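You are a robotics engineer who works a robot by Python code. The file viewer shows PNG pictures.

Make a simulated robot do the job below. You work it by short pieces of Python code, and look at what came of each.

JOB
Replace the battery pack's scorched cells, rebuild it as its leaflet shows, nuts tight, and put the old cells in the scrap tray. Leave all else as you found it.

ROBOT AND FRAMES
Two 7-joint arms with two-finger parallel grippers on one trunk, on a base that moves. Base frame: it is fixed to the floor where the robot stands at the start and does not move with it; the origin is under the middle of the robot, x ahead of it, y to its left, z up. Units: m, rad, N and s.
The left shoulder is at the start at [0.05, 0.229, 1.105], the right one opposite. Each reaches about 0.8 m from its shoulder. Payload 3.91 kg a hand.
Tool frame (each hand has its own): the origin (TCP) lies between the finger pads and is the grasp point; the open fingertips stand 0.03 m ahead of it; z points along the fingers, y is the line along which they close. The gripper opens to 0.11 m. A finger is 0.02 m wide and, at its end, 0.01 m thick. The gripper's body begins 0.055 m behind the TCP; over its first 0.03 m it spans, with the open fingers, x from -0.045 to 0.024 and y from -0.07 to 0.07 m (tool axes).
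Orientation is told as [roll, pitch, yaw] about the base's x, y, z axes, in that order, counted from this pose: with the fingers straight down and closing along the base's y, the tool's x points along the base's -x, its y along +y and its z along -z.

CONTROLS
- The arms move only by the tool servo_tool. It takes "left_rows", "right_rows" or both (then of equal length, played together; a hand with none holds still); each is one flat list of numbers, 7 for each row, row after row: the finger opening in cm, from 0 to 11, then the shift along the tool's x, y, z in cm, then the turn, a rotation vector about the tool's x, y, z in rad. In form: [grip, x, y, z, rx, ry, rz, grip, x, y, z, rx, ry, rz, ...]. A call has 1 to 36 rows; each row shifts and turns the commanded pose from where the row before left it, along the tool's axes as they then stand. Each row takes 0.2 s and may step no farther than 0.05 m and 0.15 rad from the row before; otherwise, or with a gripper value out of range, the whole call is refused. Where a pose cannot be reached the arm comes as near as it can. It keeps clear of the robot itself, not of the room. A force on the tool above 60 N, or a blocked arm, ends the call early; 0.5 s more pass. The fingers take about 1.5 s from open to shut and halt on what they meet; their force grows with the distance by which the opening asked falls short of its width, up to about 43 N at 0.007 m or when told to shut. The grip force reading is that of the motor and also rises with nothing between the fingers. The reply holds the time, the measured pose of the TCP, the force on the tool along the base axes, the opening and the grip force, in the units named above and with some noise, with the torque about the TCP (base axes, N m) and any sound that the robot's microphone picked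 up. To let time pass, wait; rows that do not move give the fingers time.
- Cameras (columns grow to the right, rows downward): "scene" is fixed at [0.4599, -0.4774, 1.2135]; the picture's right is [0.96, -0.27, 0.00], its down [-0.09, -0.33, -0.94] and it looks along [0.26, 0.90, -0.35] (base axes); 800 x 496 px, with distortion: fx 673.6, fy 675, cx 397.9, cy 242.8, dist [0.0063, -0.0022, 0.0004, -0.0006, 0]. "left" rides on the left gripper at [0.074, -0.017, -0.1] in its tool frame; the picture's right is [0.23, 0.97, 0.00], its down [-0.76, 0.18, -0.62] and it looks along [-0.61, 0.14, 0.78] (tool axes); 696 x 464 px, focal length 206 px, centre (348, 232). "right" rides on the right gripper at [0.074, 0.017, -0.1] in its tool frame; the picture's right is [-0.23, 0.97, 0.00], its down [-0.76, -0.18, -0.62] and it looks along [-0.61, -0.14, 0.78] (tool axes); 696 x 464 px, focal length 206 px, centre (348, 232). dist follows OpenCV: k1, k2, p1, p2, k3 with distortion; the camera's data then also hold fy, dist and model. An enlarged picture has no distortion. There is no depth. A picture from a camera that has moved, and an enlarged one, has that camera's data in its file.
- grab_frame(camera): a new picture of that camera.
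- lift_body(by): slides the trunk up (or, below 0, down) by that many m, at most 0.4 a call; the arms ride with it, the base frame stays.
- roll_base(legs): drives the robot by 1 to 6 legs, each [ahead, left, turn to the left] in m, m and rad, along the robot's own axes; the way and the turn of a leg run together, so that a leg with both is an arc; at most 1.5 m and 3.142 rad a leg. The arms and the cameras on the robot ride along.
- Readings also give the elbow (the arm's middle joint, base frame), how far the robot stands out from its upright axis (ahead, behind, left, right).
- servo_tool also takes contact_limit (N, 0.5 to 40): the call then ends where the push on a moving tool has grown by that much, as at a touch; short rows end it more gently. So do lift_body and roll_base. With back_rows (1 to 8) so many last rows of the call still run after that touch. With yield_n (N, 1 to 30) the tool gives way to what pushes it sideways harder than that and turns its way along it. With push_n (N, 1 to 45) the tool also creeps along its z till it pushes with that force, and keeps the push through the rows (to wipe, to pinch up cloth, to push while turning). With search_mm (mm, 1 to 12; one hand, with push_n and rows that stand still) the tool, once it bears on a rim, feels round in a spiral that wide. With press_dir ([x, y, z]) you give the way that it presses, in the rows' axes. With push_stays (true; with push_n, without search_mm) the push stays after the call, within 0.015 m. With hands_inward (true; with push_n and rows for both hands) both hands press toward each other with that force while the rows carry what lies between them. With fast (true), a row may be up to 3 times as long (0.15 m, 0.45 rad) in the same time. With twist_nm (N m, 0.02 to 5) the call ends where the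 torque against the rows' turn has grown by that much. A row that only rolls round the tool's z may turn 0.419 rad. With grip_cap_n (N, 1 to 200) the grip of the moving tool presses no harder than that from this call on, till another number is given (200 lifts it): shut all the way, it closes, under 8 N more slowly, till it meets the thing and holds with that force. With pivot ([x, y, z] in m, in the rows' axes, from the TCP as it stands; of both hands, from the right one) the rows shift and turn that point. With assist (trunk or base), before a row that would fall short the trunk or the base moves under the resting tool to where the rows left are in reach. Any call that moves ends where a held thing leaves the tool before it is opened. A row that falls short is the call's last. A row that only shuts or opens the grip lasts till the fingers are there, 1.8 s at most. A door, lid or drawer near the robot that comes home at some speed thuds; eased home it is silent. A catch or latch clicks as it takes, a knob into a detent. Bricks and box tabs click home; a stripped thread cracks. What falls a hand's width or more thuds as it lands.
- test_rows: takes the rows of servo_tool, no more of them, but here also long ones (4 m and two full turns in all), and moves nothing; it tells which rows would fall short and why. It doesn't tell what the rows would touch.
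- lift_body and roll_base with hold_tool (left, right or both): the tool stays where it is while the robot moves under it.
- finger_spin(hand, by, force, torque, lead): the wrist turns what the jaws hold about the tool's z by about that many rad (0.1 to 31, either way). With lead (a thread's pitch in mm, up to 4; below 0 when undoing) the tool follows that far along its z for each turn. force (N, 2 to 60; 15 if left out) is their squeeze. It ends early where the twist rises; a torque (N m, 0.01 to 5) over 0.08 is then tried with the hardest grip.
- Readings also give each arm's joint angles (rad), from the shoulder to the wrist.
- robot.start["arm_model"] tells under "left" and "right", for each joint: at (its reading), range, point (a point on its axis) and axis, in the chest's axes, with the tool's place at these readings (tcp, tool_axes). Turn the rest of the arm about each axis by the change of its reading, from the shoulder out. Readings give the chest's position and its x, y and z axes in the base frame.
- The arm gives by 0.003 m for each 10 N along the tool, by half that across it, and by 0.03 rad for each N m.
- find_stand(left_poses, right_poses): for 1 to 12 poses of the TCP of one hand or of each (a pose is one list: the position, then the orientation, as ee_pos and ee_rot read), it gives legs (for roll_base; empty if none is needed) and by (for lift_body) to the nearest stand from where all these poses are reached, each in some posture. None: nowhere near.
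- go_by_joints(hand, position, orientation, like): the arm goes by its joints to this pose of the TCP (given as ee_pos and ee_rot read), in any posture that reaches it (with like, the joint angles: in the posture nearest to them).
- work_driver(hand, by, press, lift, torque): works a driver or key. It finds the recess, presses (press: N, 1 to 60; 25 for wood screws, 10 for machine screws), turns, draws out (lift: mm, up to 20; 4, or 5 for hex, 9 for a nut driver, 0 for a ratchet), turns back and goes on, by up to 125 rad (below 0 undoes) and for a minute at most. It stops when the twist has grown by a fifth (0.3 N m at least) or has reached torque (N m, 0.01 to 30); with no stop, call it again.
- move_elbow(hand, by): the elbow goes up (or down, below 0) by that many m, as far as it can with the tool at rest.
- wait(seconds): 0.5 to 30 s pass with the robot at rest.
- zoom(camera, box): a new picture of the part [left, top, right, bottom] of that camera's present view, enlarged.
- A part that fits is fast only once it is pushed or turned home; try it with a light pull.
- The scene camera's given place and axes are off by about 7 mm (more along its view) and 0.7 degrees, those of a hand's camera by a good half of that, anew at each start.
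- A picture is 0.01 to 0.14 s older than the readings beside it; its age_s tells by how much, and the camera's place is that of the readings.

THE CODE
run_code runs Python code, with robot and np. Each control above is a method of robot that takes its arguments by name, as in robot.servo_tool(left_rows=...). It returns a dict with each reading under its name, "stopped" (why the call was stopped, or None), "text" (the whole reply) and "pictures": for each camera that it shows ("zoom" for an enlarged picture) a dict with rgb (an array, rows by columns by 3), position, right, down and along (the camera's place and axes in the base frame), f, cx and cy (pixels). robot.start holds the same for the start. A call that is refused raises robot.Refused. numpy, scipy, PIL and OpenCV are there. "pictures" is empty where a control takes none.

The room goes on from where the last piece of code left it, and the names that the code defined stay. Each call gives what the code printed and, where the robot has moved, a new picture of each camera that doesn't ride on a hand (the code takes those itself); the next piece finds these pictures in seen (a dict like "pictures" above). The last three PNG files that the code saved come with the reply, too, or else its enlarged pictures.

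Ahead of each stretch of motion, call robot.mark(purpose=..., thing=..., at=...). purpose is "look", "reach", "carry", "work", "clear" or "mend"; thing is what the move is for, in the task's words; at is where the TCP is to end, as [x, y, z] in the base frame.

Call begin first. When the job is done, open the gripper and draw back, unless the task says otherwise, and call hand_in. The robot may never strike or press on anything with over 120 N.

Request:
begin()

```text
The code runs in /workdir/runs/start0.
t: 0.0
left_ee_pos: [0.4468, 0.3235, 1.1132]
left_ee_rot: [-0.001, 0.002, 0.001]
left_ft_force: [0.5, -0.3, 0.2]
left_ft_torque: [-0.01, 0.01, -0.03]
left_opening: 0.1101
left_grip_force: 0.1
left_joint angles: [-0.482, 2.36, 0.62, 1.602, 2.25, -1.538, 0.45]
left_elbow: [0.1697, 0.4391, 1.2987]
right_ee_pos: [0.5083, -0.0432, 1.0413]
right_ee_rot: [-0.002, 0.0, 0.0]
right_ft_force: [0.2, 0.1, 0.2]
right_ft_torque: [0.0, -0.01, 0.0]
right_opening: 0.11
right_grip_force: 0.1
right_joint angles: [1.71, 0.251, -1.37, 1.3, -1.501, 1.834, -2.068]
right_elbow: [0.3522, -0.2901, 1.1529]
trunk travel left (down, up): [-0.325, 0.178]
robot x, y, heading: [0.0003, 0.0041, 0.006]
stands out: [0.554, 0.295, 0.513, 0.354]
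chest position: [-0.0002, 0.0003, 1.1044]
chest axes: [[1.0, 0.0, 0.0], [0.0, 1.0, 0.0], [0.0, 0.0, 1.0]]
at 0 s; pictures: scene
```

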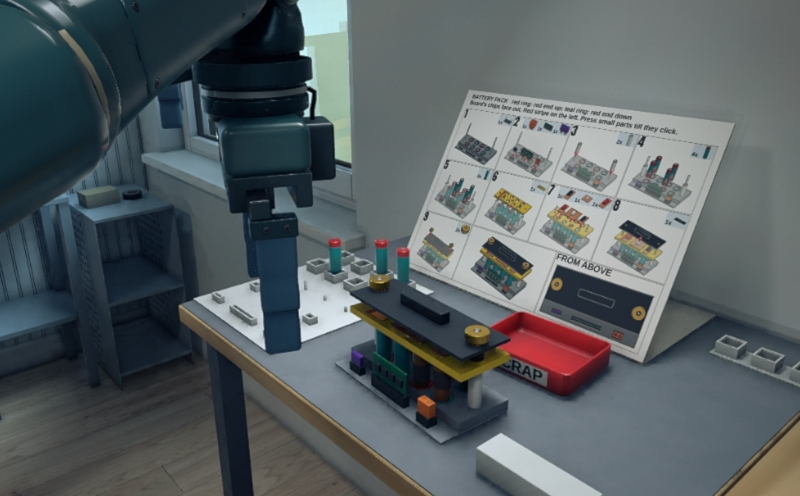

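```python
from PIL import Image
import cv2
print(robot.start.keys())
def sv(p,name,scale=1):
    im=Image.fromarray(p['rgb'])
    if scale!=1: im=im.resize((int(im.width*scale),int(im.height*scale)),Image.LANCZOS)
    im.save(name)
z=robot.zoom(camera='scene',box=[400,80,740,370])
print(z['text'])
print(z['pictures']['zoom']['rgb'].shape)
sv(z['pictures']['zoom'],'z1.png')
for c in ['left','right']:
    r=robot.grab_frame(camera=c)
    p=r['pictures'][c]
    print({k:v for k,v in p.items() if k!='rgb'})
    sv(p,c+'.png',1.5)
print(robot.start['arm_model'])
```

```text
dict_keys(['stopped', 'text', 't', 'left_ee_pos', 'left_ee_rot', 'left_ft_force', 'left_ft_torque', 'left_opening', 'left_grip_force', 'left_joint angles', 'left_elbow', 'right_ee_pos', 'right_ee_rot', 'right_ft_force', 'right_ft_torque', 'right_opening', 'right_grip_force', 'right_joint angles', 'right_elbow', 'trunk travel left (down, up)', 'robot x, y, heading', 'stands out', 'chest position', 'chest axes', 'pictures', 'arm_model'])
1.73 times; it has an f, cx and cy of its own
(499, 800, 3)
{'position': array([0.3722, 0.3056, 1.2127]), 'right': array([-2.288e-01,  9.735e-01, -2.000e-04]), 'down': array([0.7604, 0.1789, 0.6243]), 'along': array([ 0.6077,  0.1427, -0.7812]), 'f': 205.6, 'cx': 348.0, 'cy': 232.0, 'age_s': 0.025}
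{'position': array([ 0.4342, -0.0255,  1.1405]), 'right': array([2.286e-01, 9.735e-01, 4.000e-04]), 'down': array([ 0.7612, -0.179 ,  0.6233]), 'along': array([ 0.6069, -0.1422, -0.782 ]), 'f': 205.6, 'cx': 348.0, 'cy': 232.0, 'age_s': 0.044}
{'left': {'at': [-0.48241, 2.35881, 0.62046, 1.60169, 2.24921, -1.53694, 0.44977], 'range': [[-1.15192, 2.96706], [-0.40143, 2.56563], [-2.56563, 2.56563], [0.03491, 2.51327], [-2.86234, 2.86234], [-2.00713, 2.00713], [-3.00197, 3.00197]], 'point': [[0.05, 0.1646, 0.0], [0.05, 0.229, 0.0], [0.0806, 0.2946, 0.0584], [0.1702, 0.4394, 0.1944], [0.2637, 0.4116, 0.2037], [0.4474, 0.3231, 0.1969], [0.4474, 0.3231, 0.1419]], 'axis': [[0.0, -1.0, 0.0], [0.8859, 0.0, -0.4639], [-0.3289, -0.7052, -0.6281], [0.2489, 0.5769, -0.778], [-0.9004, 0.4338, 0.0336], [-0.4341, -0.9009, -0.0002], [-0.0003, 0.0, 1.0]], 'slides': [False, False, False, False, False, False, False], 'tcp': [0.4475, 0.3231, 0.0069], 'tool_axes': [[-1.0, -0.0007, -0.0003], [-0.0007, 1.0, 0.0], [0.0003, 0.0, -1.0]]}, 'right': {'at': [1.71042, 0.25133, -1.37008, 1.30044, -1.50063, 1.83347, -2.06909], 'range': [[-1.15192, 2.96706], [-0.40143, 2.56563], [-2.56563, 2.56563], [0.03491, 2.51327], [-2.86234, 2.86234], [-2.00713, 2.00713], [-3.00197, 3.00197]], 'point': [[0.05, -0.1646, 0.0], [0.05, -0.229, 0.0], [0.1392, -0.2521, 0.0125], [0.3516, -0.2871, 0.0464], [0.4133, -0.2156, 0.0727], [0.5076, -0.0425, 0.1255], [0.5076, -0.0426, 0.0705]], 'axis': [[0.0, -1.0, 0.0], [0.1392, 0.0, -0.9903], [0.9591, -0.2487, 0.1348], [-0.1855, -0.1931, 0.9635], [0.462, 0.8482, 0.259], [-0.8781, 0.4785, -0.0005], [0.0001, -0.0009, -1.0]], 'slides': [False, False, False, False, False, False, False], 'tcp': [0.5076, -0.0427, -0.0645], 'tool_axes': [[-1.0, 0.0007, -0.0001], [0.0007, 1.0, -0.0009], [0.0001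, -0.0009, -1.0]]}}
at 0 s; pictures: z1.png, left.png, right.png
```

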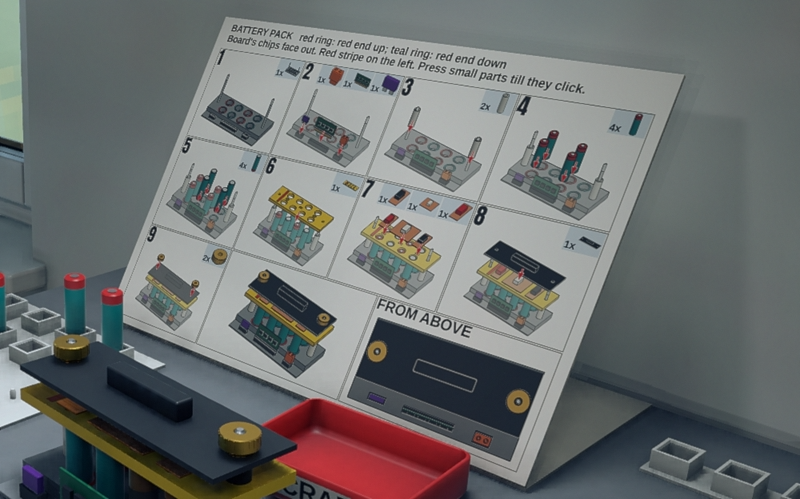

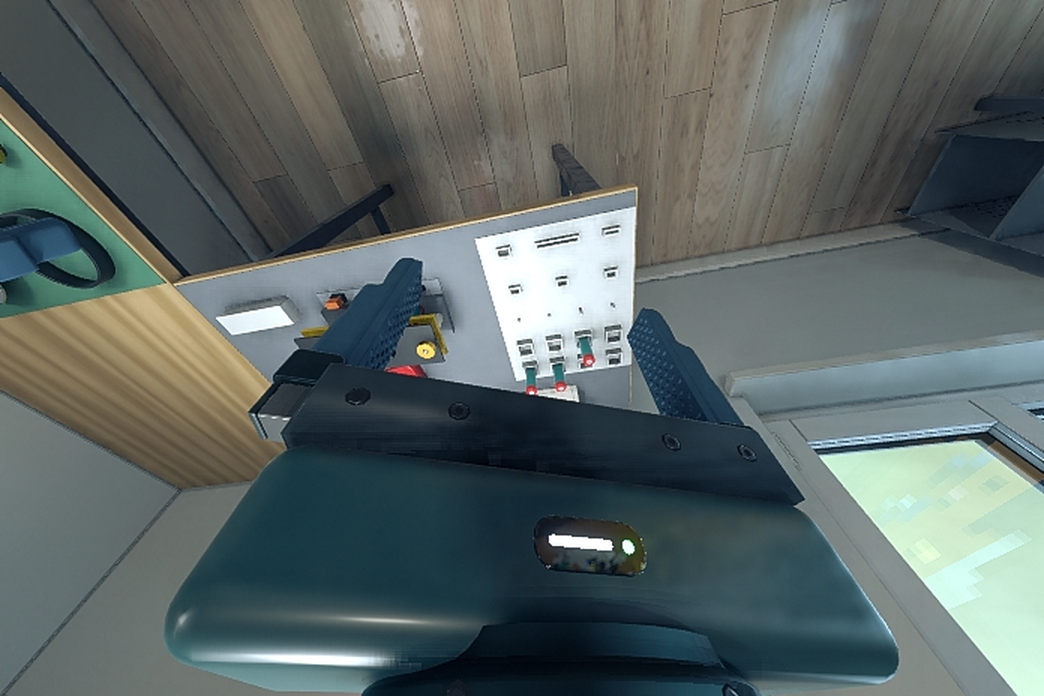

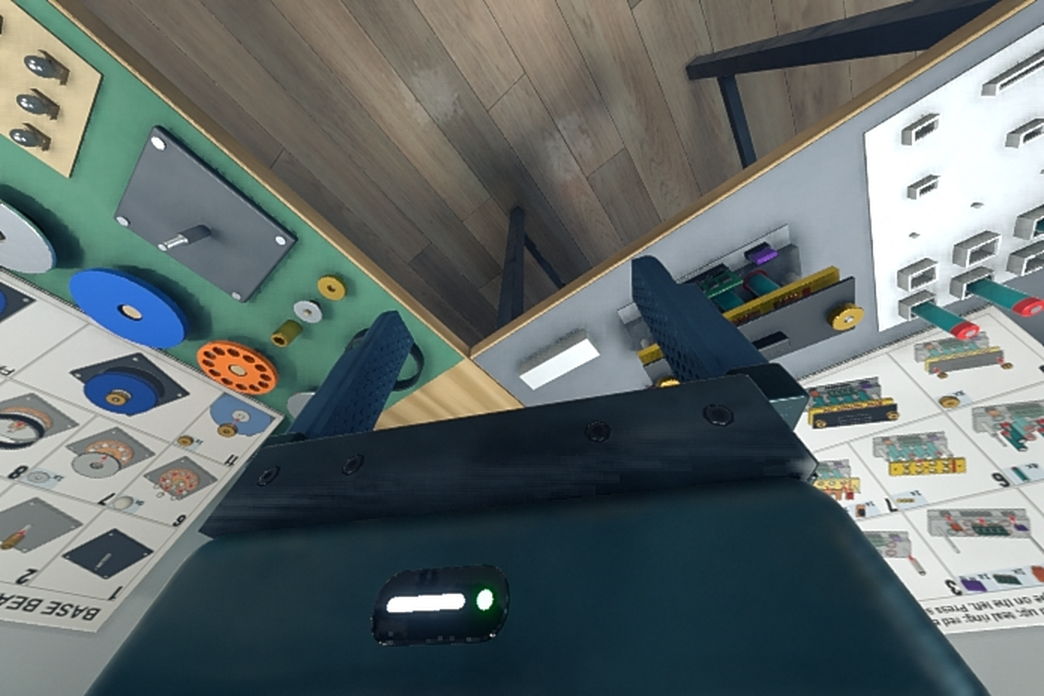

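```python
def zm(cam,box,name):
    z=robot.zoom(camera=cam,box=box)
    p=z['pictures']['zoom']; sv(p,name); return p
zm('scene',[440,85,590,185],'a.png')
zm('scene',[560,110,730,220],'b.png')
zm('scene',[410,150,560,250],'c.png')
```

```text
at 0 s; pictures: a.png, b.png, c.png
```

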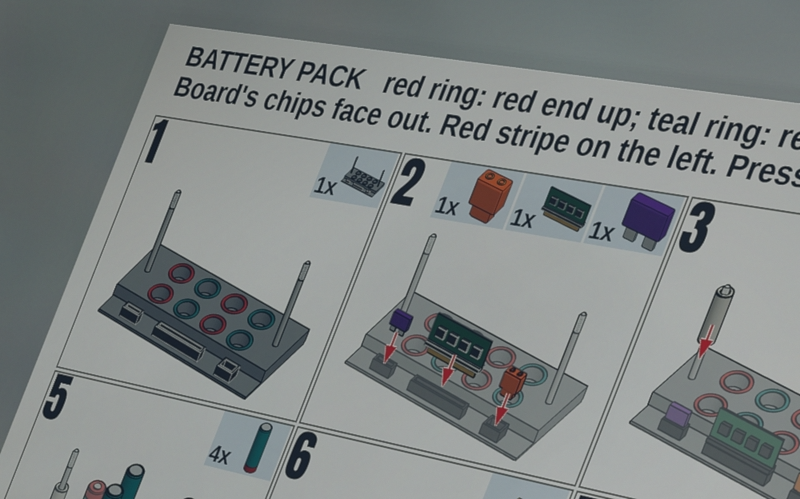

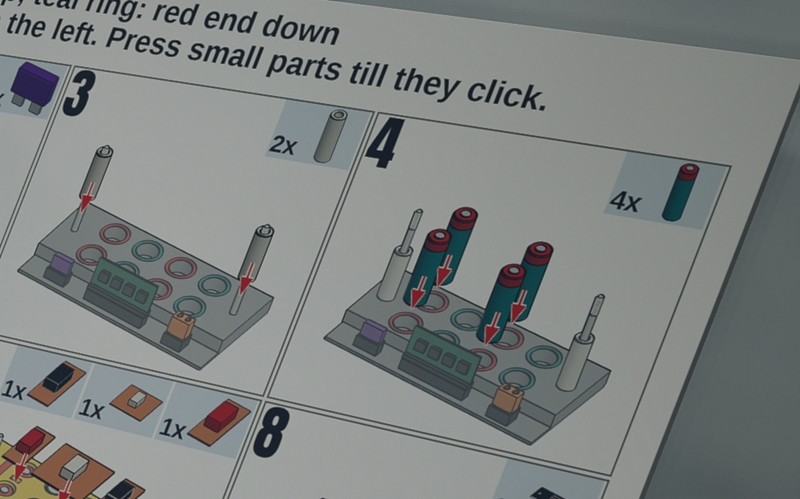

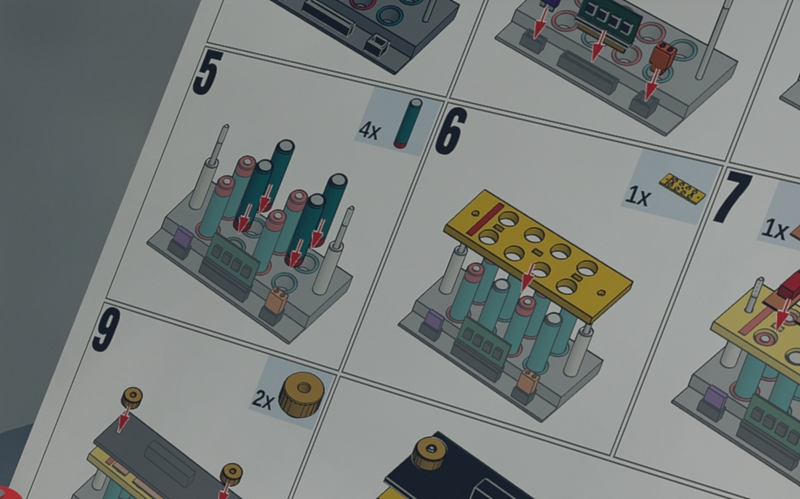

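```python
zm('scene',[530,175,690,280],'a.png')
zm('scene',[405,210,555,310],'b.png')
zm('scene',[320,265,530,445],'c.png')
```

```text
at 0 s; pictures: a.png, b.png, c.png
```

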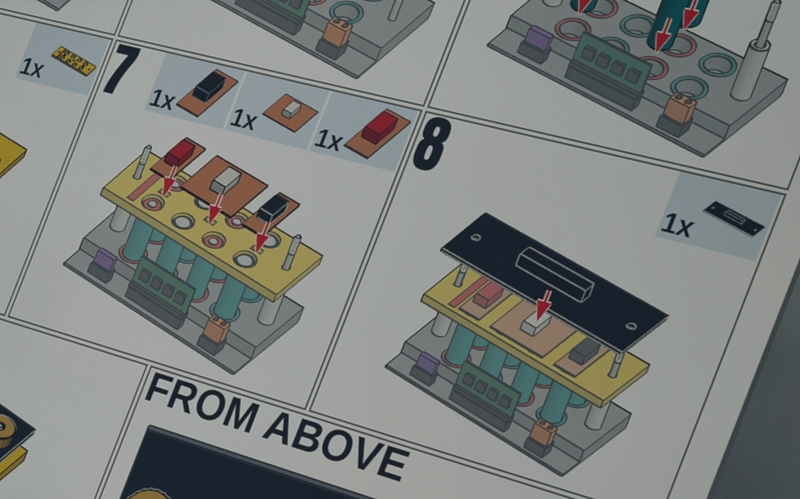

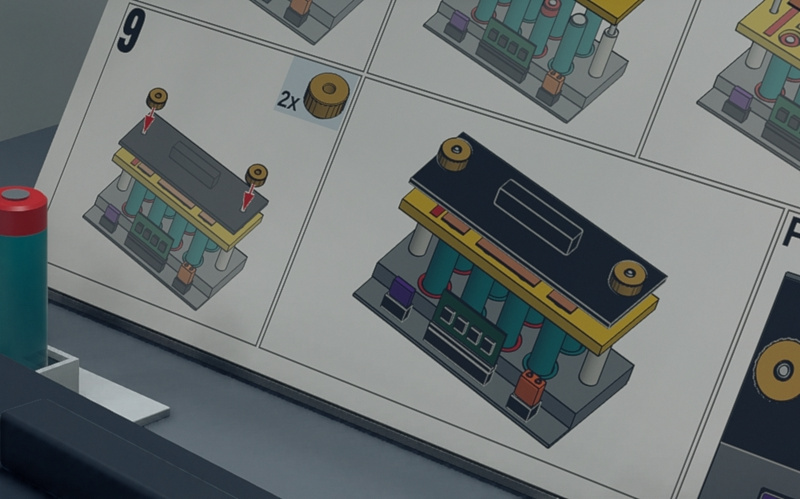

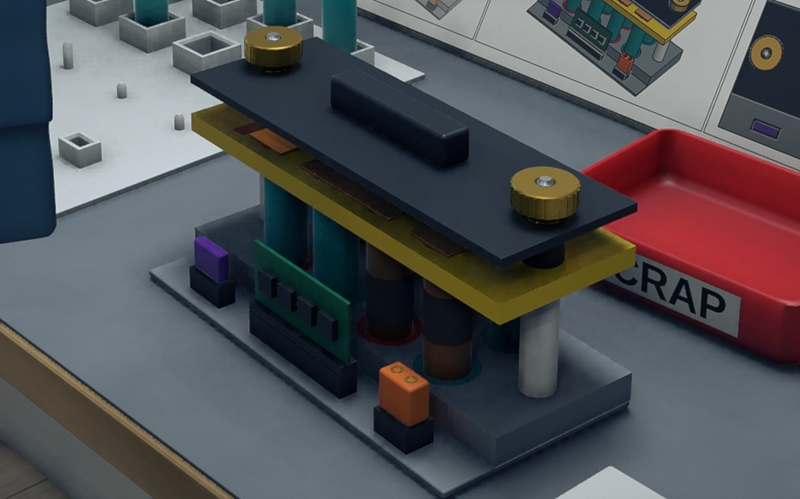

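```python
zm('scene',[190,225,440,380],'a.png')
zm('scene',[345,300,485,430],'b.png')
zm('scene',[460,290,800,496],'c.png')
```

```text
at 0 s; pictures: a.png, b.png, c.png
```

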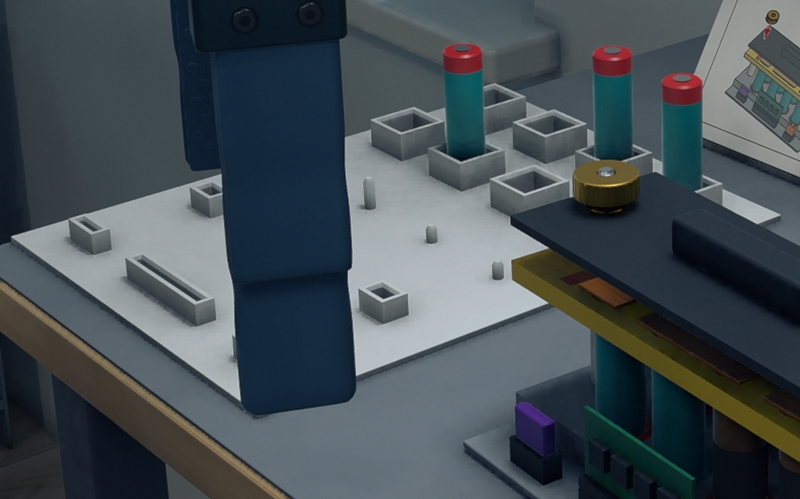

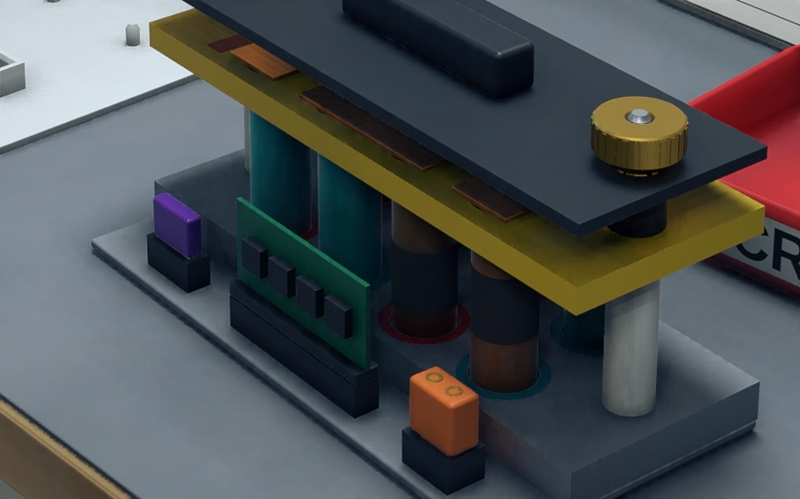

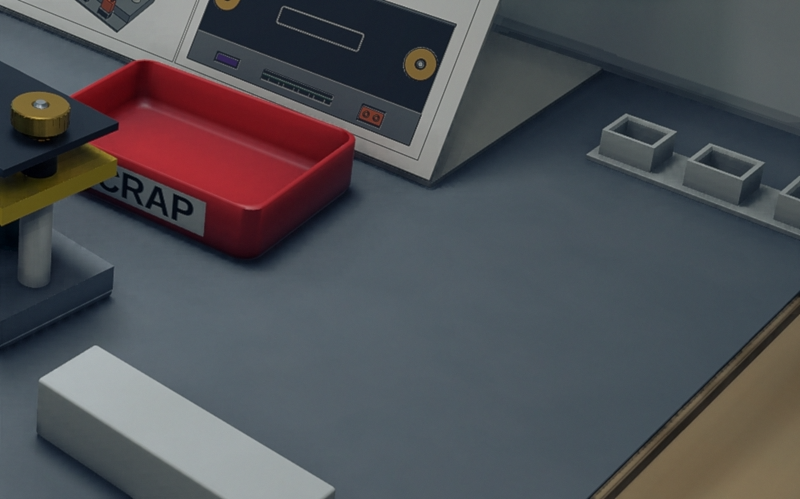

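```python
zm('left',[300,120,450,280],'a.png')
zm('right',[400,130,600,280],'b.png')
zm('right',[540,10,696,240],'c.png')
```

```text
at 0 s; pictures: a.png, b.png, c.png
```

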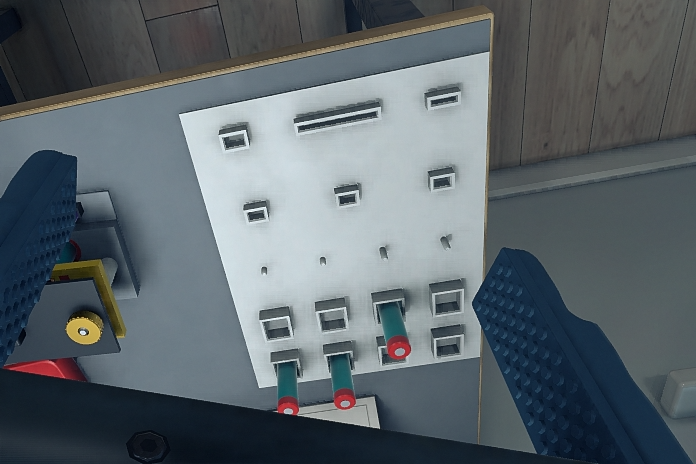

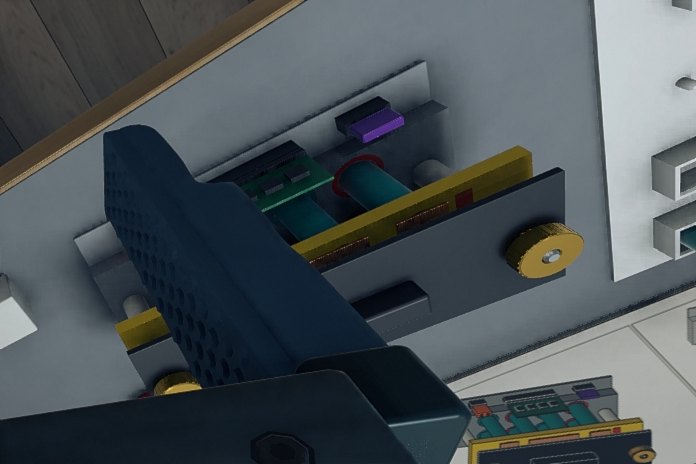

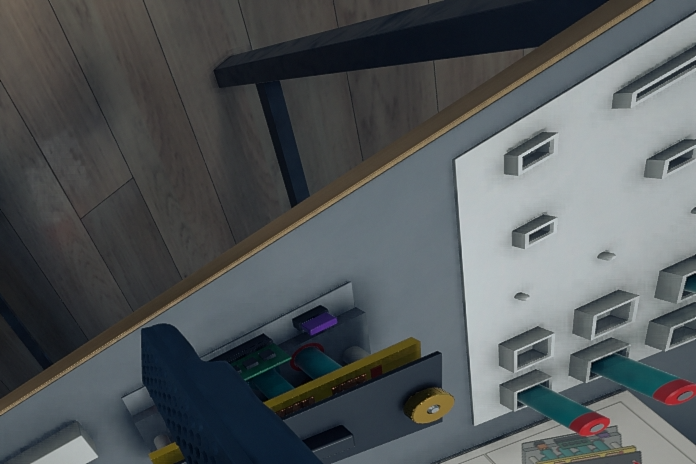

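```python
import pickle
def ray(p,u,v):
    if 'dist' in p and p.get('dist') is not None:
        K=np.array([[p['f'],0,p['cx']],[0,p.get('fy',p['f']),p['cy']],[0,0,1]])
        x,y=cv2.undistortPoints(np.array([[[u,v]]],float),K,np.array(p['dist'],float))[0,0]
    else:
        x=(u-p['cx'])/p['f']; y=(v-p['cy'])/p.get('fy',p['f'])
    d=np.array(p['along'])+x*np.array(p['right'])+y*np.array(p['down'])
    return np.array(p['position'],float),d/np.linalg.norm(d)
def proj(p,X):
    d=np.array(X,float)-np.array(p['position'])
    z=d@p['along']
    return np.array([p['cx']+p['f']*(d@p['right'])/z,p['cy']+p.get('fy',p['f'])*(d@p['down'])/z])
def tri(*obs):
    A=np.zeros((3,3));b=np.zeros(3)
    R=[ray(*o) for o in obs]
    for o,d in R:
        M=np.eye(3)-np.outer(d,d);A+=M;b+=M@o
    X=np.linalg.solve(A,b)
    return X.round(4),[round(float(np.linalg.norm(np.cross(X-o,d)))*1000,1) for o,d in R]
def onz(p,u,v,z):
    o,d=ray(p,u,v); return (o+d*(z-o[2])/d[2]).round(4)
S0=robot.grab_frame(camera='scene')['pictures']['scene']
print({k:v for k,v in S0.items() if k!='rgb'})
SP=zm('scene',[320,265,530,445],'x.png')
SM=zm('scene',[190,225,440,380],'x.png')
SR=zm('scene',[460,290,800,496],'x.png')
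SC=zm('scene',[345,300,485,430],'x.png')
LM=zm('left',[300,120,450,280],'x.png')
RP=zm('right',[400,130,600,280],'x.png')
RM=zm('right',[540,10,696,240],'x.png')
L0=robot.grab_frame(camera='left')['pictures']['left']
R0=robot.grab_frame(camera='right')['pictures']['right']
print({k:v for k,v in SP.items() if k!='rgb'})
print('nutL',tri((SP,274,36),(LM,83,331),(RP,552,257)))
print('cell a',tri((SM,682,78),(LM,288,409),(RM,597,427)))
print('cell b',tri((SM,612,52),(LM,345,402),(RM,688,396)))
print('cell c',tri((SM,462,49),(LM,399,351)))
print('mat corner FR',tri((SM,250,417),(LM,179,114),(RM,454,158)))
print('mat corner FL',tri((SM,11,238),(LM,490,52)))
print('mat corner BR',tri((SM,780,216),(LM,259,387),(RM,473,425)))
print('base FL',tri((SP,150,272),(RP,426,61),(LM,108,191)))
print('pin1',tri((SM,497,262),(LM,264,272),(RM,526,297)))
print('pin2',tri((SM,431,227),(LM,323,263),(RM,611,256)))
```

```text
{'position': array([ 0.4599, -0.4774,  1.2135]), 'right': array([ 0.962 , -0.2729,  0.    ]), 'down': array([-0.0944, -0.3326, -0.9383]), 'along': array([ 0.2561,  0.9027, -0.3458]), 'f': 673.6, 'cx': 397.9, 'cy': 242.8, 'fy': 675.0, 'dist': array([ 0.0063, -0.0022,  0.0004, -0.0006,  0.    ]), 'model': 'radial', 'age_s': 0.078}
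{'position': array([ 0.4599, -0.4774,  1.2135]), 'right': array([ 0.962 , -0.2729,  0.    ]), 'down': array([-0.0944, -0.3326, -0.9383]), 'along': array([ 0.2561,  0.9027, -0.3458]), 'f': 1873.7, 'cx': 324.5, 'cy': -61.7, 'age_s': 0.078}
nutL (array([0.649 , 0.2375, 0.8992]), [8.9, 3.5, 8.9])
cell a (array([0.724 , 0.4011, 0.8693]), [7.3, 2.7, 8.8])
cell b (array([0.703 , 0.4442, 0.8706]), [8.6, 2.3, 9.2])
cell c (array([0.633 , 0.4672, 0.8707]), [6.0, 6.0])
mat corner FR (array([0.5197, 0.275 , 0.7974]), [13.9, 7.3, 7.2])
mat corner FL (array([0.4285, 0.4659, 0.7994]), [11.6, 11.6])
mat corner BR (array([0.7672, 0.3851, 0.8029]), [7.8, 2.8, 8.4])
base FL (array([0.5923, 0.2308, 0.7984]), [10.8, 7.4, 4.6])
pin1 (array([0.6307, 0.3598, 0.8094]), [9.8, 3.4, 7.8])
pin2 (array([0.6101, 0.4035, 0.81  ]), [10.6, 4.1, 7.5])
at 0 s; pictures: x.png
```

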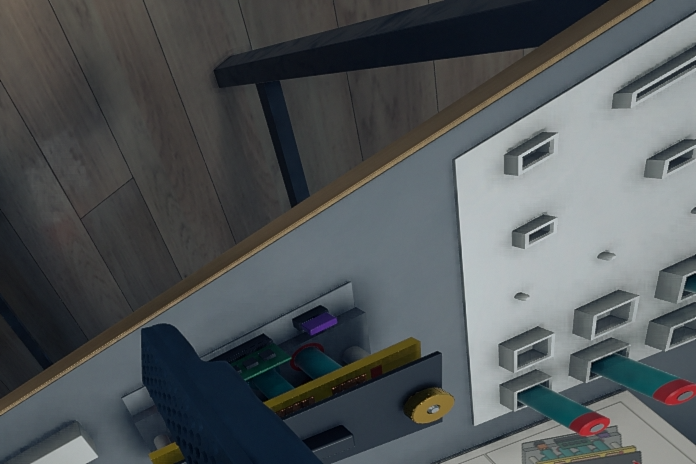

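```python
import time
t0=time.time()
for i in range(6):
    z=robot.zoom(camera='left',box=[174,116,348,232]); p=z['pictures']['zoom']
    print(p['position'],p['along'],p['right'],p['f'],p['cx'],p['cy'],p['rgb'].shape)
print(time.time()-t0)
print(z.keys(), z['text'])
r=robot.grab_frame(camera='left'); print(r.keys(), r['text'])
for nm,(u,v) in dict(corner=(470,357),greenfar=(70,0),greyfar=(1005,0),leg=(518,210),leg2=(690,68)).items():
    print(nm,onz(R0,u/1.5,v/1.5,0.80),onz(R0,u/1.5,v/1.5,0.0))
for nm,(u,v) in dict(corner=(174,283),FL=(637,187),leg=(557,147),leg2=(388,186)).items():
    print(nm,onz(L0,u/1.5,v/1.5,0.80),onz(L0,u/1.5,v/1.5,0.0))
```

```text
[0.3722 0.3056 1.2127] [ 0.6077  0.1427 -0.7812] [-2.288e-01  9.735e-01 -2.000e-04] 822.6 696.0 464.0 (464, 696, 3)
[0.3722 0.3056 1.2127] [ 0.6077  0.1427 -0.7812] [-2.288e-01  9.735e-01 -2.000e-04] 822.6 696.0 464.0 (464, 696, 3)
[0.3722 0.3056 1.2127] [ 0.6077  0.1427 -0.7812] [-2.288e-01  9.735e-01 -2.000e-04] 822.6 696.0 464.0 (464, 696, 3)
[0.3722 0.3056 1.2127] [ 0.6077  0.1427 -0.7812] [-2.288e-01  9.735e-01 -2.000e-04] 822.6 696.0 464.0 (464, 696, 3)
[0.3722 0.3056 1.2127] [ 0.6077  0.1427 -0.7812] [-2.288e-01  9.735e-01 -2.000e-04] 822.6 696.0 464.0 (464, 696, 3)
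[0.3722 0.3056 1.2127] [ 0.6077  0.1427 -0.7812] [-2.288e-01  9.735e-01 -2.000e-04] 822.6 696.0 464.0 (464, 696, 3)
4.243760347366333
dict_keys(['stopped', 'text', '4.00 times; it has an f, cx and cy of its own', 'pictures']) 4.00 times; it has an f, cx and cy of its own
dict_keys(['stopped', 'text', 'taken', 'pictures']) taken
corner [ 0.6974 -0.1644  0.8   ] [ 1.3159 -0.4907  0.    ]
greenfar [ 0.2997 -0.3388  0.8   ] [-0.0164 -1.0747  0.    ]
greyfar [0.4585 0.3379 0.8   ] [0.5156 1.1916 0.    ]
leg [ 0.5187 -0.0495  0.8   ] [ 0.7173 -0.1058  0.    ]
leg2 [0.4444 0.1136 0.8   ] [0.4683 0.4405 0.    ]
corner [ 0.6913 -0.1437  0.8   ] [ 1.3099 -1.0147  0.    ]
FL [0.4189 0.4593 0.8   ] [0.5096 0.7572 0.    ]
leg [0.4021 0.353  0.8   ] [0.4601 0.445  0.    ]
leg2 [0.4867 0.1663 0.8   ] [ 0.7086 -0.1036  0.    ]
at 0 s; pictures: 030_zoom.png, 031_zoom.png, 032_zoom.png
```

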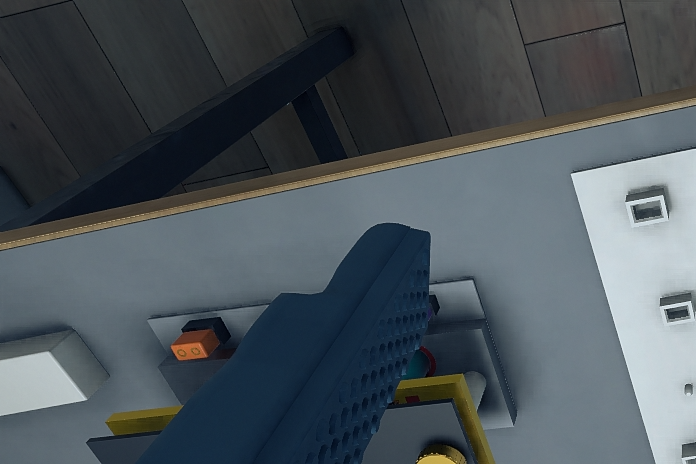

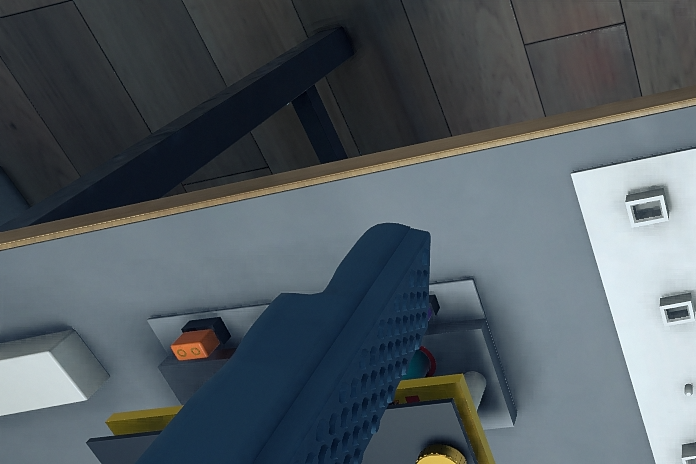

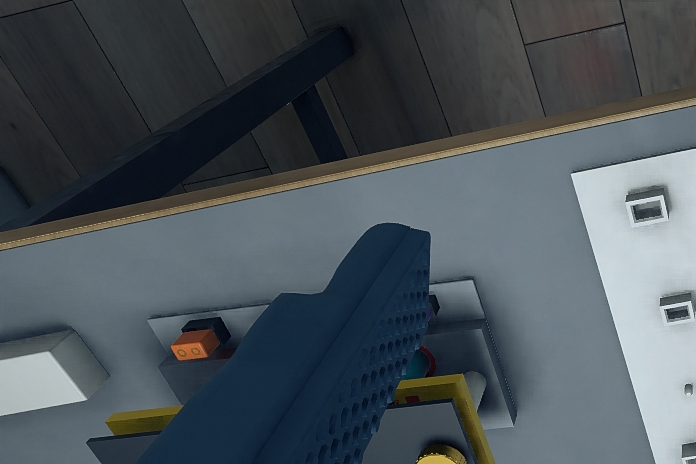

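```python
import os,glob
from scipy.spatial.transform import Rotation as Rot
V={}
def mosaic(cam,box,s=4,key=None):
    W,H=(800,496) if cam=='scene' else (696,464)
    tw,th=(int(W/s),int(H/s))
    l,t,r,b=box
    nx=int(np.ceil((r-l)/(tw-2))); ny=int(np.ceil((b-t)/(th-2)))
    tiles=[]
    for j in range(ny):
        for i in range(nx):
            x0=int(l+i*(r-l-tw)/max(nx-1,1)) if nx>1 else int((l+r-tw)/2)
            y0=int(t+j*(b-t-th)/max(ny-1,1)) if ny>1 else int((t+b-th)/2)
            x0=min(max(x0,0),W-tw); y0=min(max(y0,0),H-th)
            tiles.append(robot.zoom(camera=cam,box=[x0,y0,x0+tw,y0+th])['pictures']['zoom'])
    f=tiles[0]['f']
    cx=max(p['cx'] for p in tiles); cy=max(p['cy'] for p in tiles)
    Wm=int(max(cx-p['cx']+p['rgb'].shape[1] for p in tiles))+1; Hm=int(max(cy-p['cy']+p['rgb'].shape[0] for p in tiles))+1
    out=np.zeros((Hm,Wm,3),np.uint8)
    for p in tiles:
        M=np.float32([[1,0,cx-p['cx']],[0,1,cy-p['cy']]])
        w=cv2.warpAffine(p['rgb'],M,(Wm,Hm),flags=cv2.INTER_LINEAR)
        m=cv2.warpAffine(np.ones(p['rgb'].shape[:2],np.float32),M,(Wm,Hm),flags=cv2.INTER_LINEAR)>0.999
        out[m]=w[m]
    P=dict(rgb=out,f=f,cx=cx,cy=cy,cam=cam)
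    for k in ['position','right','down','along']: P[k]=np.mean([p[k] for p in tiles],axis=0)
    if key: 
        V[key]=P; pickle.dump(P,open(f'view_{key}.pkl','wb'))
    return P
TH=np.radians(24.5)
def Rz(a): return np.array([[np.cos(a),-np.sin(a),0],[np.sin(a),np.cos(a),0],[0,0,1]])
def T2B(p): return Rz(TH)@np.array(p,float)
def B2T(p): return Rz(TH).T@np.array(p,float)
def projN(p,X):
    d=np.asarray(X,float)-p['position']; z=d@p['along']
    return np.stack([p['cx']+p['f']*(d@p['right'])/z,p['cy']+p.get('fy',p['f'])*(d@p['down'])/z],-1)
def ortho(p,z,n0,n1,t0,t1,res=0.0005,grid=0.05,gain=1.0):
    ns=np.arange(n1,n0,-res); ts=np.arange(t1,t0,-res)
    Tt,Nn=np.meshgrid(ts,ns)
    X=np.stack([Nn,Tt,np.full_like(Nn,z)],-1)@Rz(TH).T
    uv=projN(p,X).astype(np.float32)
    im=cv2.remap(p['rgb'],uv[...,0]-0.5,uv[...,1]-0.5,cv2.INTER_LINEAR)
    im=(255*np.clip(im/255.,0,1)**(1/gain)).astype(np.uint8)
    if grid:
        ov=im.copy()
        for n in np.arange(np.ceil(n0/grid)*grid,n1,grid):
            y=int(round((n1-n)/res)); cv2.line(ov,(0,y),(im.shape[1],y),(255,255,0),1); cv2.putText(im,f'{n:.3f}',(2,y-2),0,0.4,(255,255,0),1);cv2.putText(ov,f'{n:.3f}',(2,y-2),0,0.4,(255,255,0),1)
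        for t in np.arange(np.ceil(t0/grid)*grid,t1,grid):
            x=int(round((t1-t)/res)); cv2.line(ov,(x,0),(x,im.shape[0]),(255,255,0),1); cv2.putText(im,f'{t:.3f}',(x+2,12),0,0.4,(255,255,0),1);cv2.putText(ov,f'{t:.3f}',(x+2,12),0,0.4,(255,255,0),1)
        im=cv2.addWeighted(im,0.7,ov,0.3,0)
    return im
def save(im,name): Image.fromarray(im).save(name)
mosaic('scene',[170,80,800,496],4,'S0')
mosaic('left',[120,110,440,280],5,'L0')
mosaic('right',[330,10,696,290],4,'R0')
save(ortho(V['S0'],0.80,0.52,1.1,-0.48,0.3,0.0008,gain=1.4),'a.png')
save(ortho(V['L0'],0.80,0.52,0.9,-0.48,0.3,0.0008),'b.png')
save(ortho(V['R0'],0.80,0.52,0.9,-0.48,0.3,0.0008),'c.png')
```

```text
at 0 s; pictures: a.png, b.png, c.png
```

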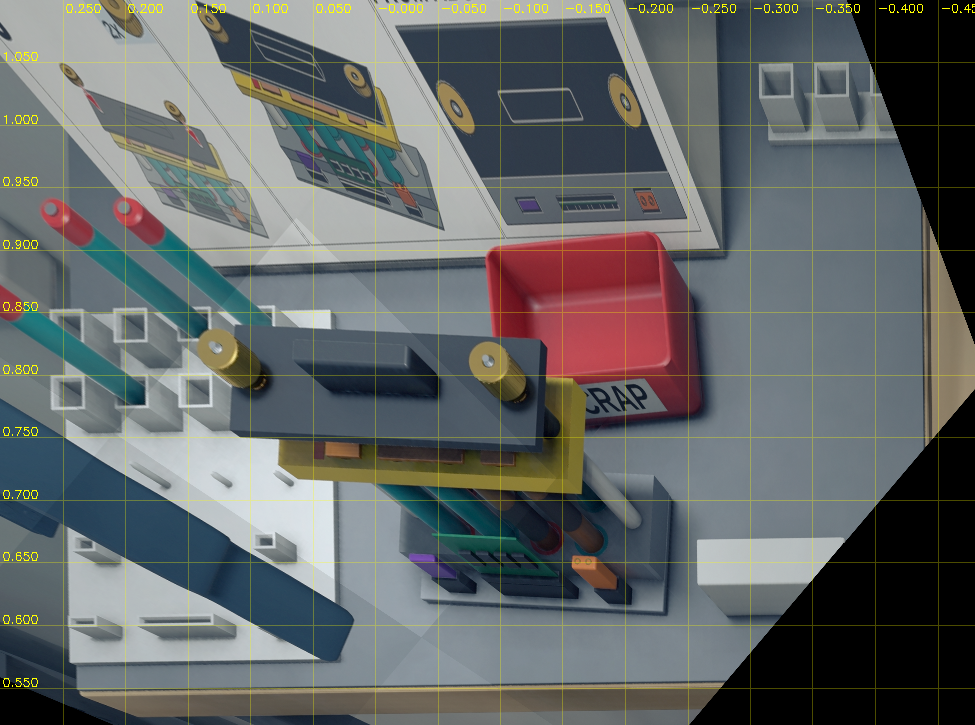

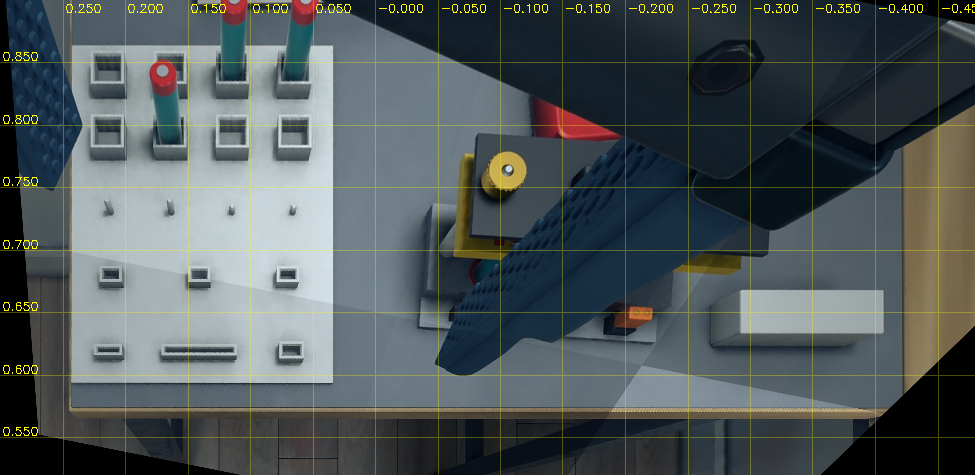

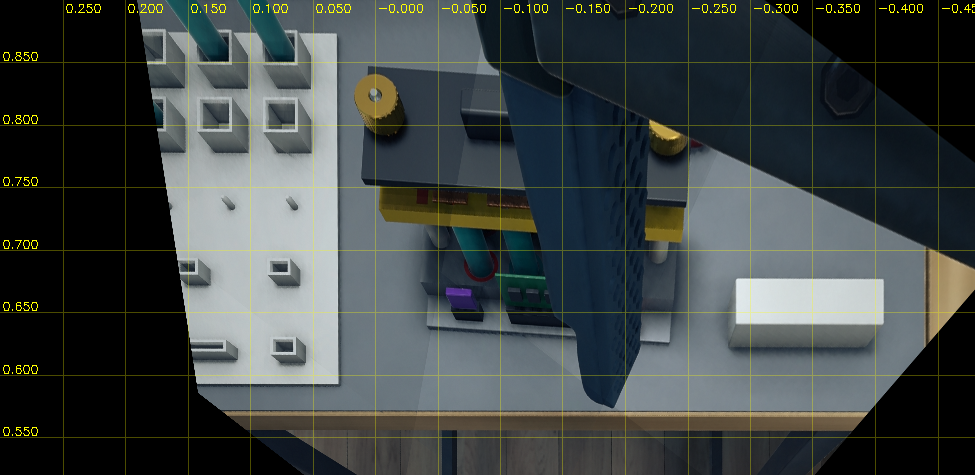

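```python
def pose_list(p,yaw): return list(T2B(p))+[0,0,TH+yaw]
Lp=[pose_list(p,y) for p,y in [((0.69,-0.06,0.92),-0.6),((0.68,-0.21,0.92),-0.6),((0.835,0.065,0.88),0),((0.675,0.21,0.85),0)]]
Rp=[pose_list(p,y) for p,y in [((0.685,-0.135,0.92),1.5),((0.64,-0.335,0.87),1.57),((0.82,-0.19,0.87),0.5),((0.78,-0.35,0.83),0)]]
print(robot.find_stand(left_poses=Lp,right_poses=Rp)['text'])
d=T2B([0.27,-0.05,0])[:2]; th=TH
al=(Rz(-th/2)[:2,:2]@d)/(np.sin(th/2)/(th/2))
print(d,al)
robot.mark(purpose='reach',thing='battery pack',at=list(T2B([0.717,0.27,1.113])))
r=robot.roll_base(legs=[[float(al[0]),float(al[1]),float(th)]])
print(r['text'])
```

```text
legs: [[0.375, 0.075, 0.0], [0.0, 0.0, 0.262]]
by: 0.0
[0.26642421 0.06646911] [0.2765635  0.00849096]
t: 2.2
left_ee_pos: [0.5473, 0.5379, 1.1113]
left_ee_rot: [0.0, 0.001, 0.411]
left_ft_force: [-0.4, 0.2, 0.0]
left_ft_torque: [0.0, 0.01, -0.02]
left_opening: 0.1101
left_grip_force: 0.0
left_joint angles: [-0.482, 2.358, 0.62, 1.602, 2.25, -1.538, 0.45]
left_elbow: [0.2463, 0.5338, 1.2969]
right_ee_pos: [0.7484, 0.2278, 1.0395]
right_ee_rot: [-0.003, 0.0, 0.406]
right_ft_force: [0.5, -0.1, -0.1]
right_ft_torque: [-0.02, 0.02, -0.01]
right_opening: 0.11
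right_grip_force: 0.1
right_joint angles: [1.71, 0.251, -1.37, 1.3, -1.501, 1.833, -2.068]
right_elbow: [0.7035, -0.0596, 1.151]
trunk travel left (down, up): [-0.325, 0.178]
robot x, y, heading: [0.2691, 0.0639, 0.409]
stands out: [0.554, 0.295, 0.513, 0.354]
chest position: [0.2662, 0.0633, 1.1048]
chest axes: [[0.9176, 0.3975, -0.0002], [-0.3975, 0.9176, -0.0002], [0.0001, 0.0003, 1.0]]
at 2 s; pictures: scene
```

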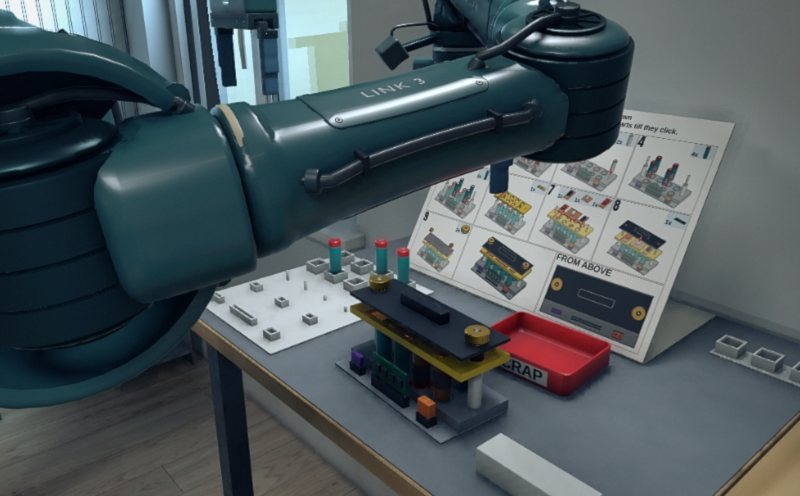

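```python
LAST=r
mosaic('scene',[180,225,660,496],5,'S1')
mosaic('left',[120,90,480,280],5,'L1')
mosaic('right',[100,0,696,290],4,'R1')
sv(robot.grab_frame(camera='right')['pictures']['right'],'a.png',1.5)
save(ortho(V['L1'],0.80,0.52,0.9,-0.48,0.3,0.0008),'b.png')
save(ortho(V['R1'],0.897,0.62,0.76,-0.26,-0.02,0.00025,grid=0.02),'c.png')
for k in ['L0','L1','R0','R1']: print(k,V[k]['position'],V[k]['along'],V[k]['right'],V[k]['f'],V[k]['rgb'].shape)
```

```text
L0 [0.3722 0.3056 1.2127] [ 0.6077  0.1427 -0.7812] [-2.288e-01  9.735e-01 -2.000e-04] 1029.7 (855, 1603, 3)
L1 [0.4863 0.4924 1.2119] [ 0.4985  0.3714 -0.7833] [-5.968e-01  8.025e-01  7.000e-04] 1029.7 (955, 1803, 3)
R0 [ 0.4342 -0.0255  1.1405] [ 0.6069 -0.1422 -0.782 ] [2.286e-01 9.735e-01 4.000e-04] 822.6 (1121, 1465, 3)
R1 [0.6744 0.2126 1.141 ] [ 0.6147  0.1104 -0.781 ] [-0.1784  0.9839 -0.0013] 822.6 (1161, 2385, 3)
at 2 s; pictures: a.png, b.png, c.png
```

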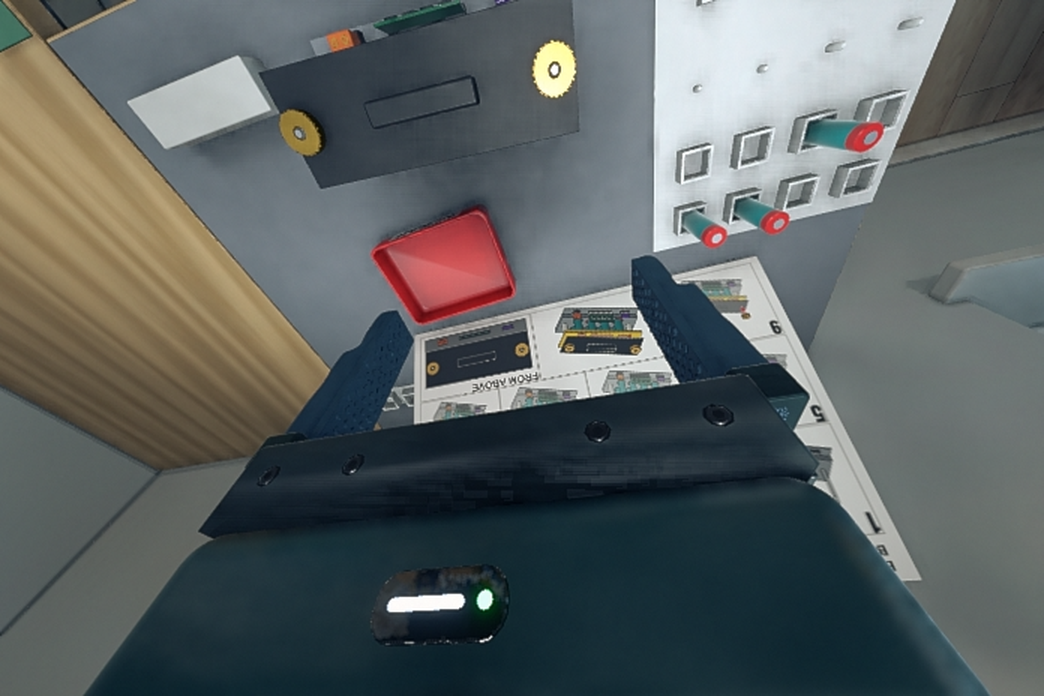

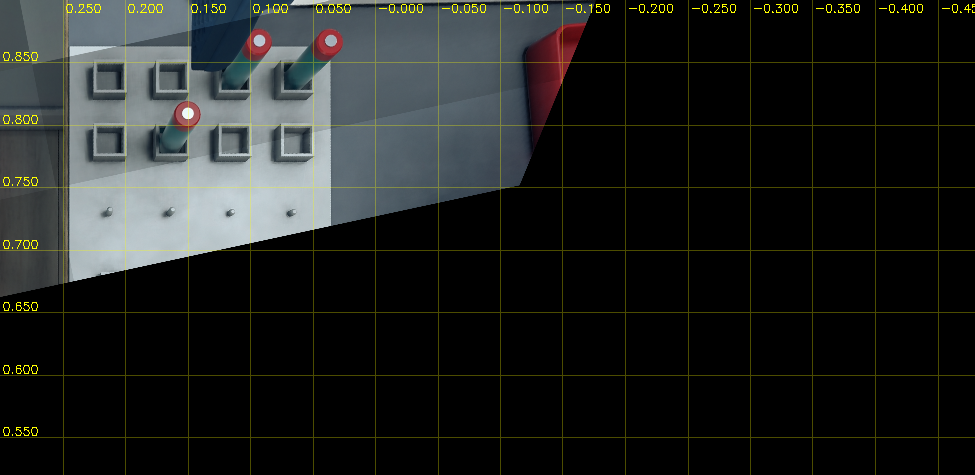

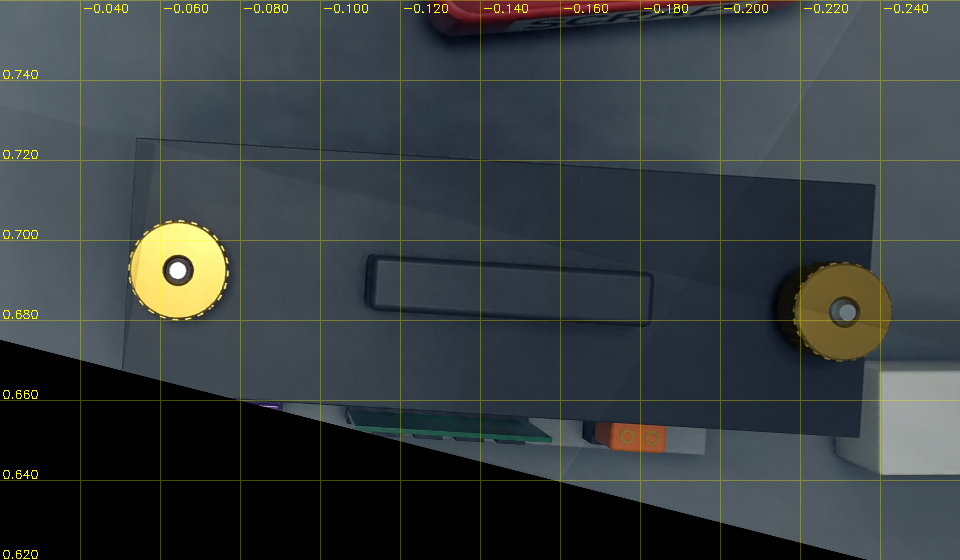

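```python
def crop(p,box,sc=1,gain=1.0,step=50):
    l,t,r,b=box
    im=p['rgb'][t:b,l:r]
    im=cv2.resize(im,None,fx=sc,fy=sc,interpolation=cv2.INTER_CUBIC)
    return (255*np.clip(im/255.,0,1)**(1/gain)).astype(np.uint8)
FR1=zm('right',[400,165,540,275],'x.png'); FR2=zm('right',[180,195,300,300],'x.png')
FL1=zm('left',[180,165,300,275],'x.png'); FL2=zm('left',[400,195,520,300],'x.png')
def br(im,g=3): return np.clip(im.astype(float)*g,0,255).astype(np.uint8)
save(np.hstack([br(FR2['rgb']),br(FR1['rgb'])]),'a.png')
save(np.hstack([br(FL1['rgb']),br(FL2['rgb'])]),'b.png')
os.remove('x.png')
```

```text
at 2 s; pictures: a.png, b.png
```

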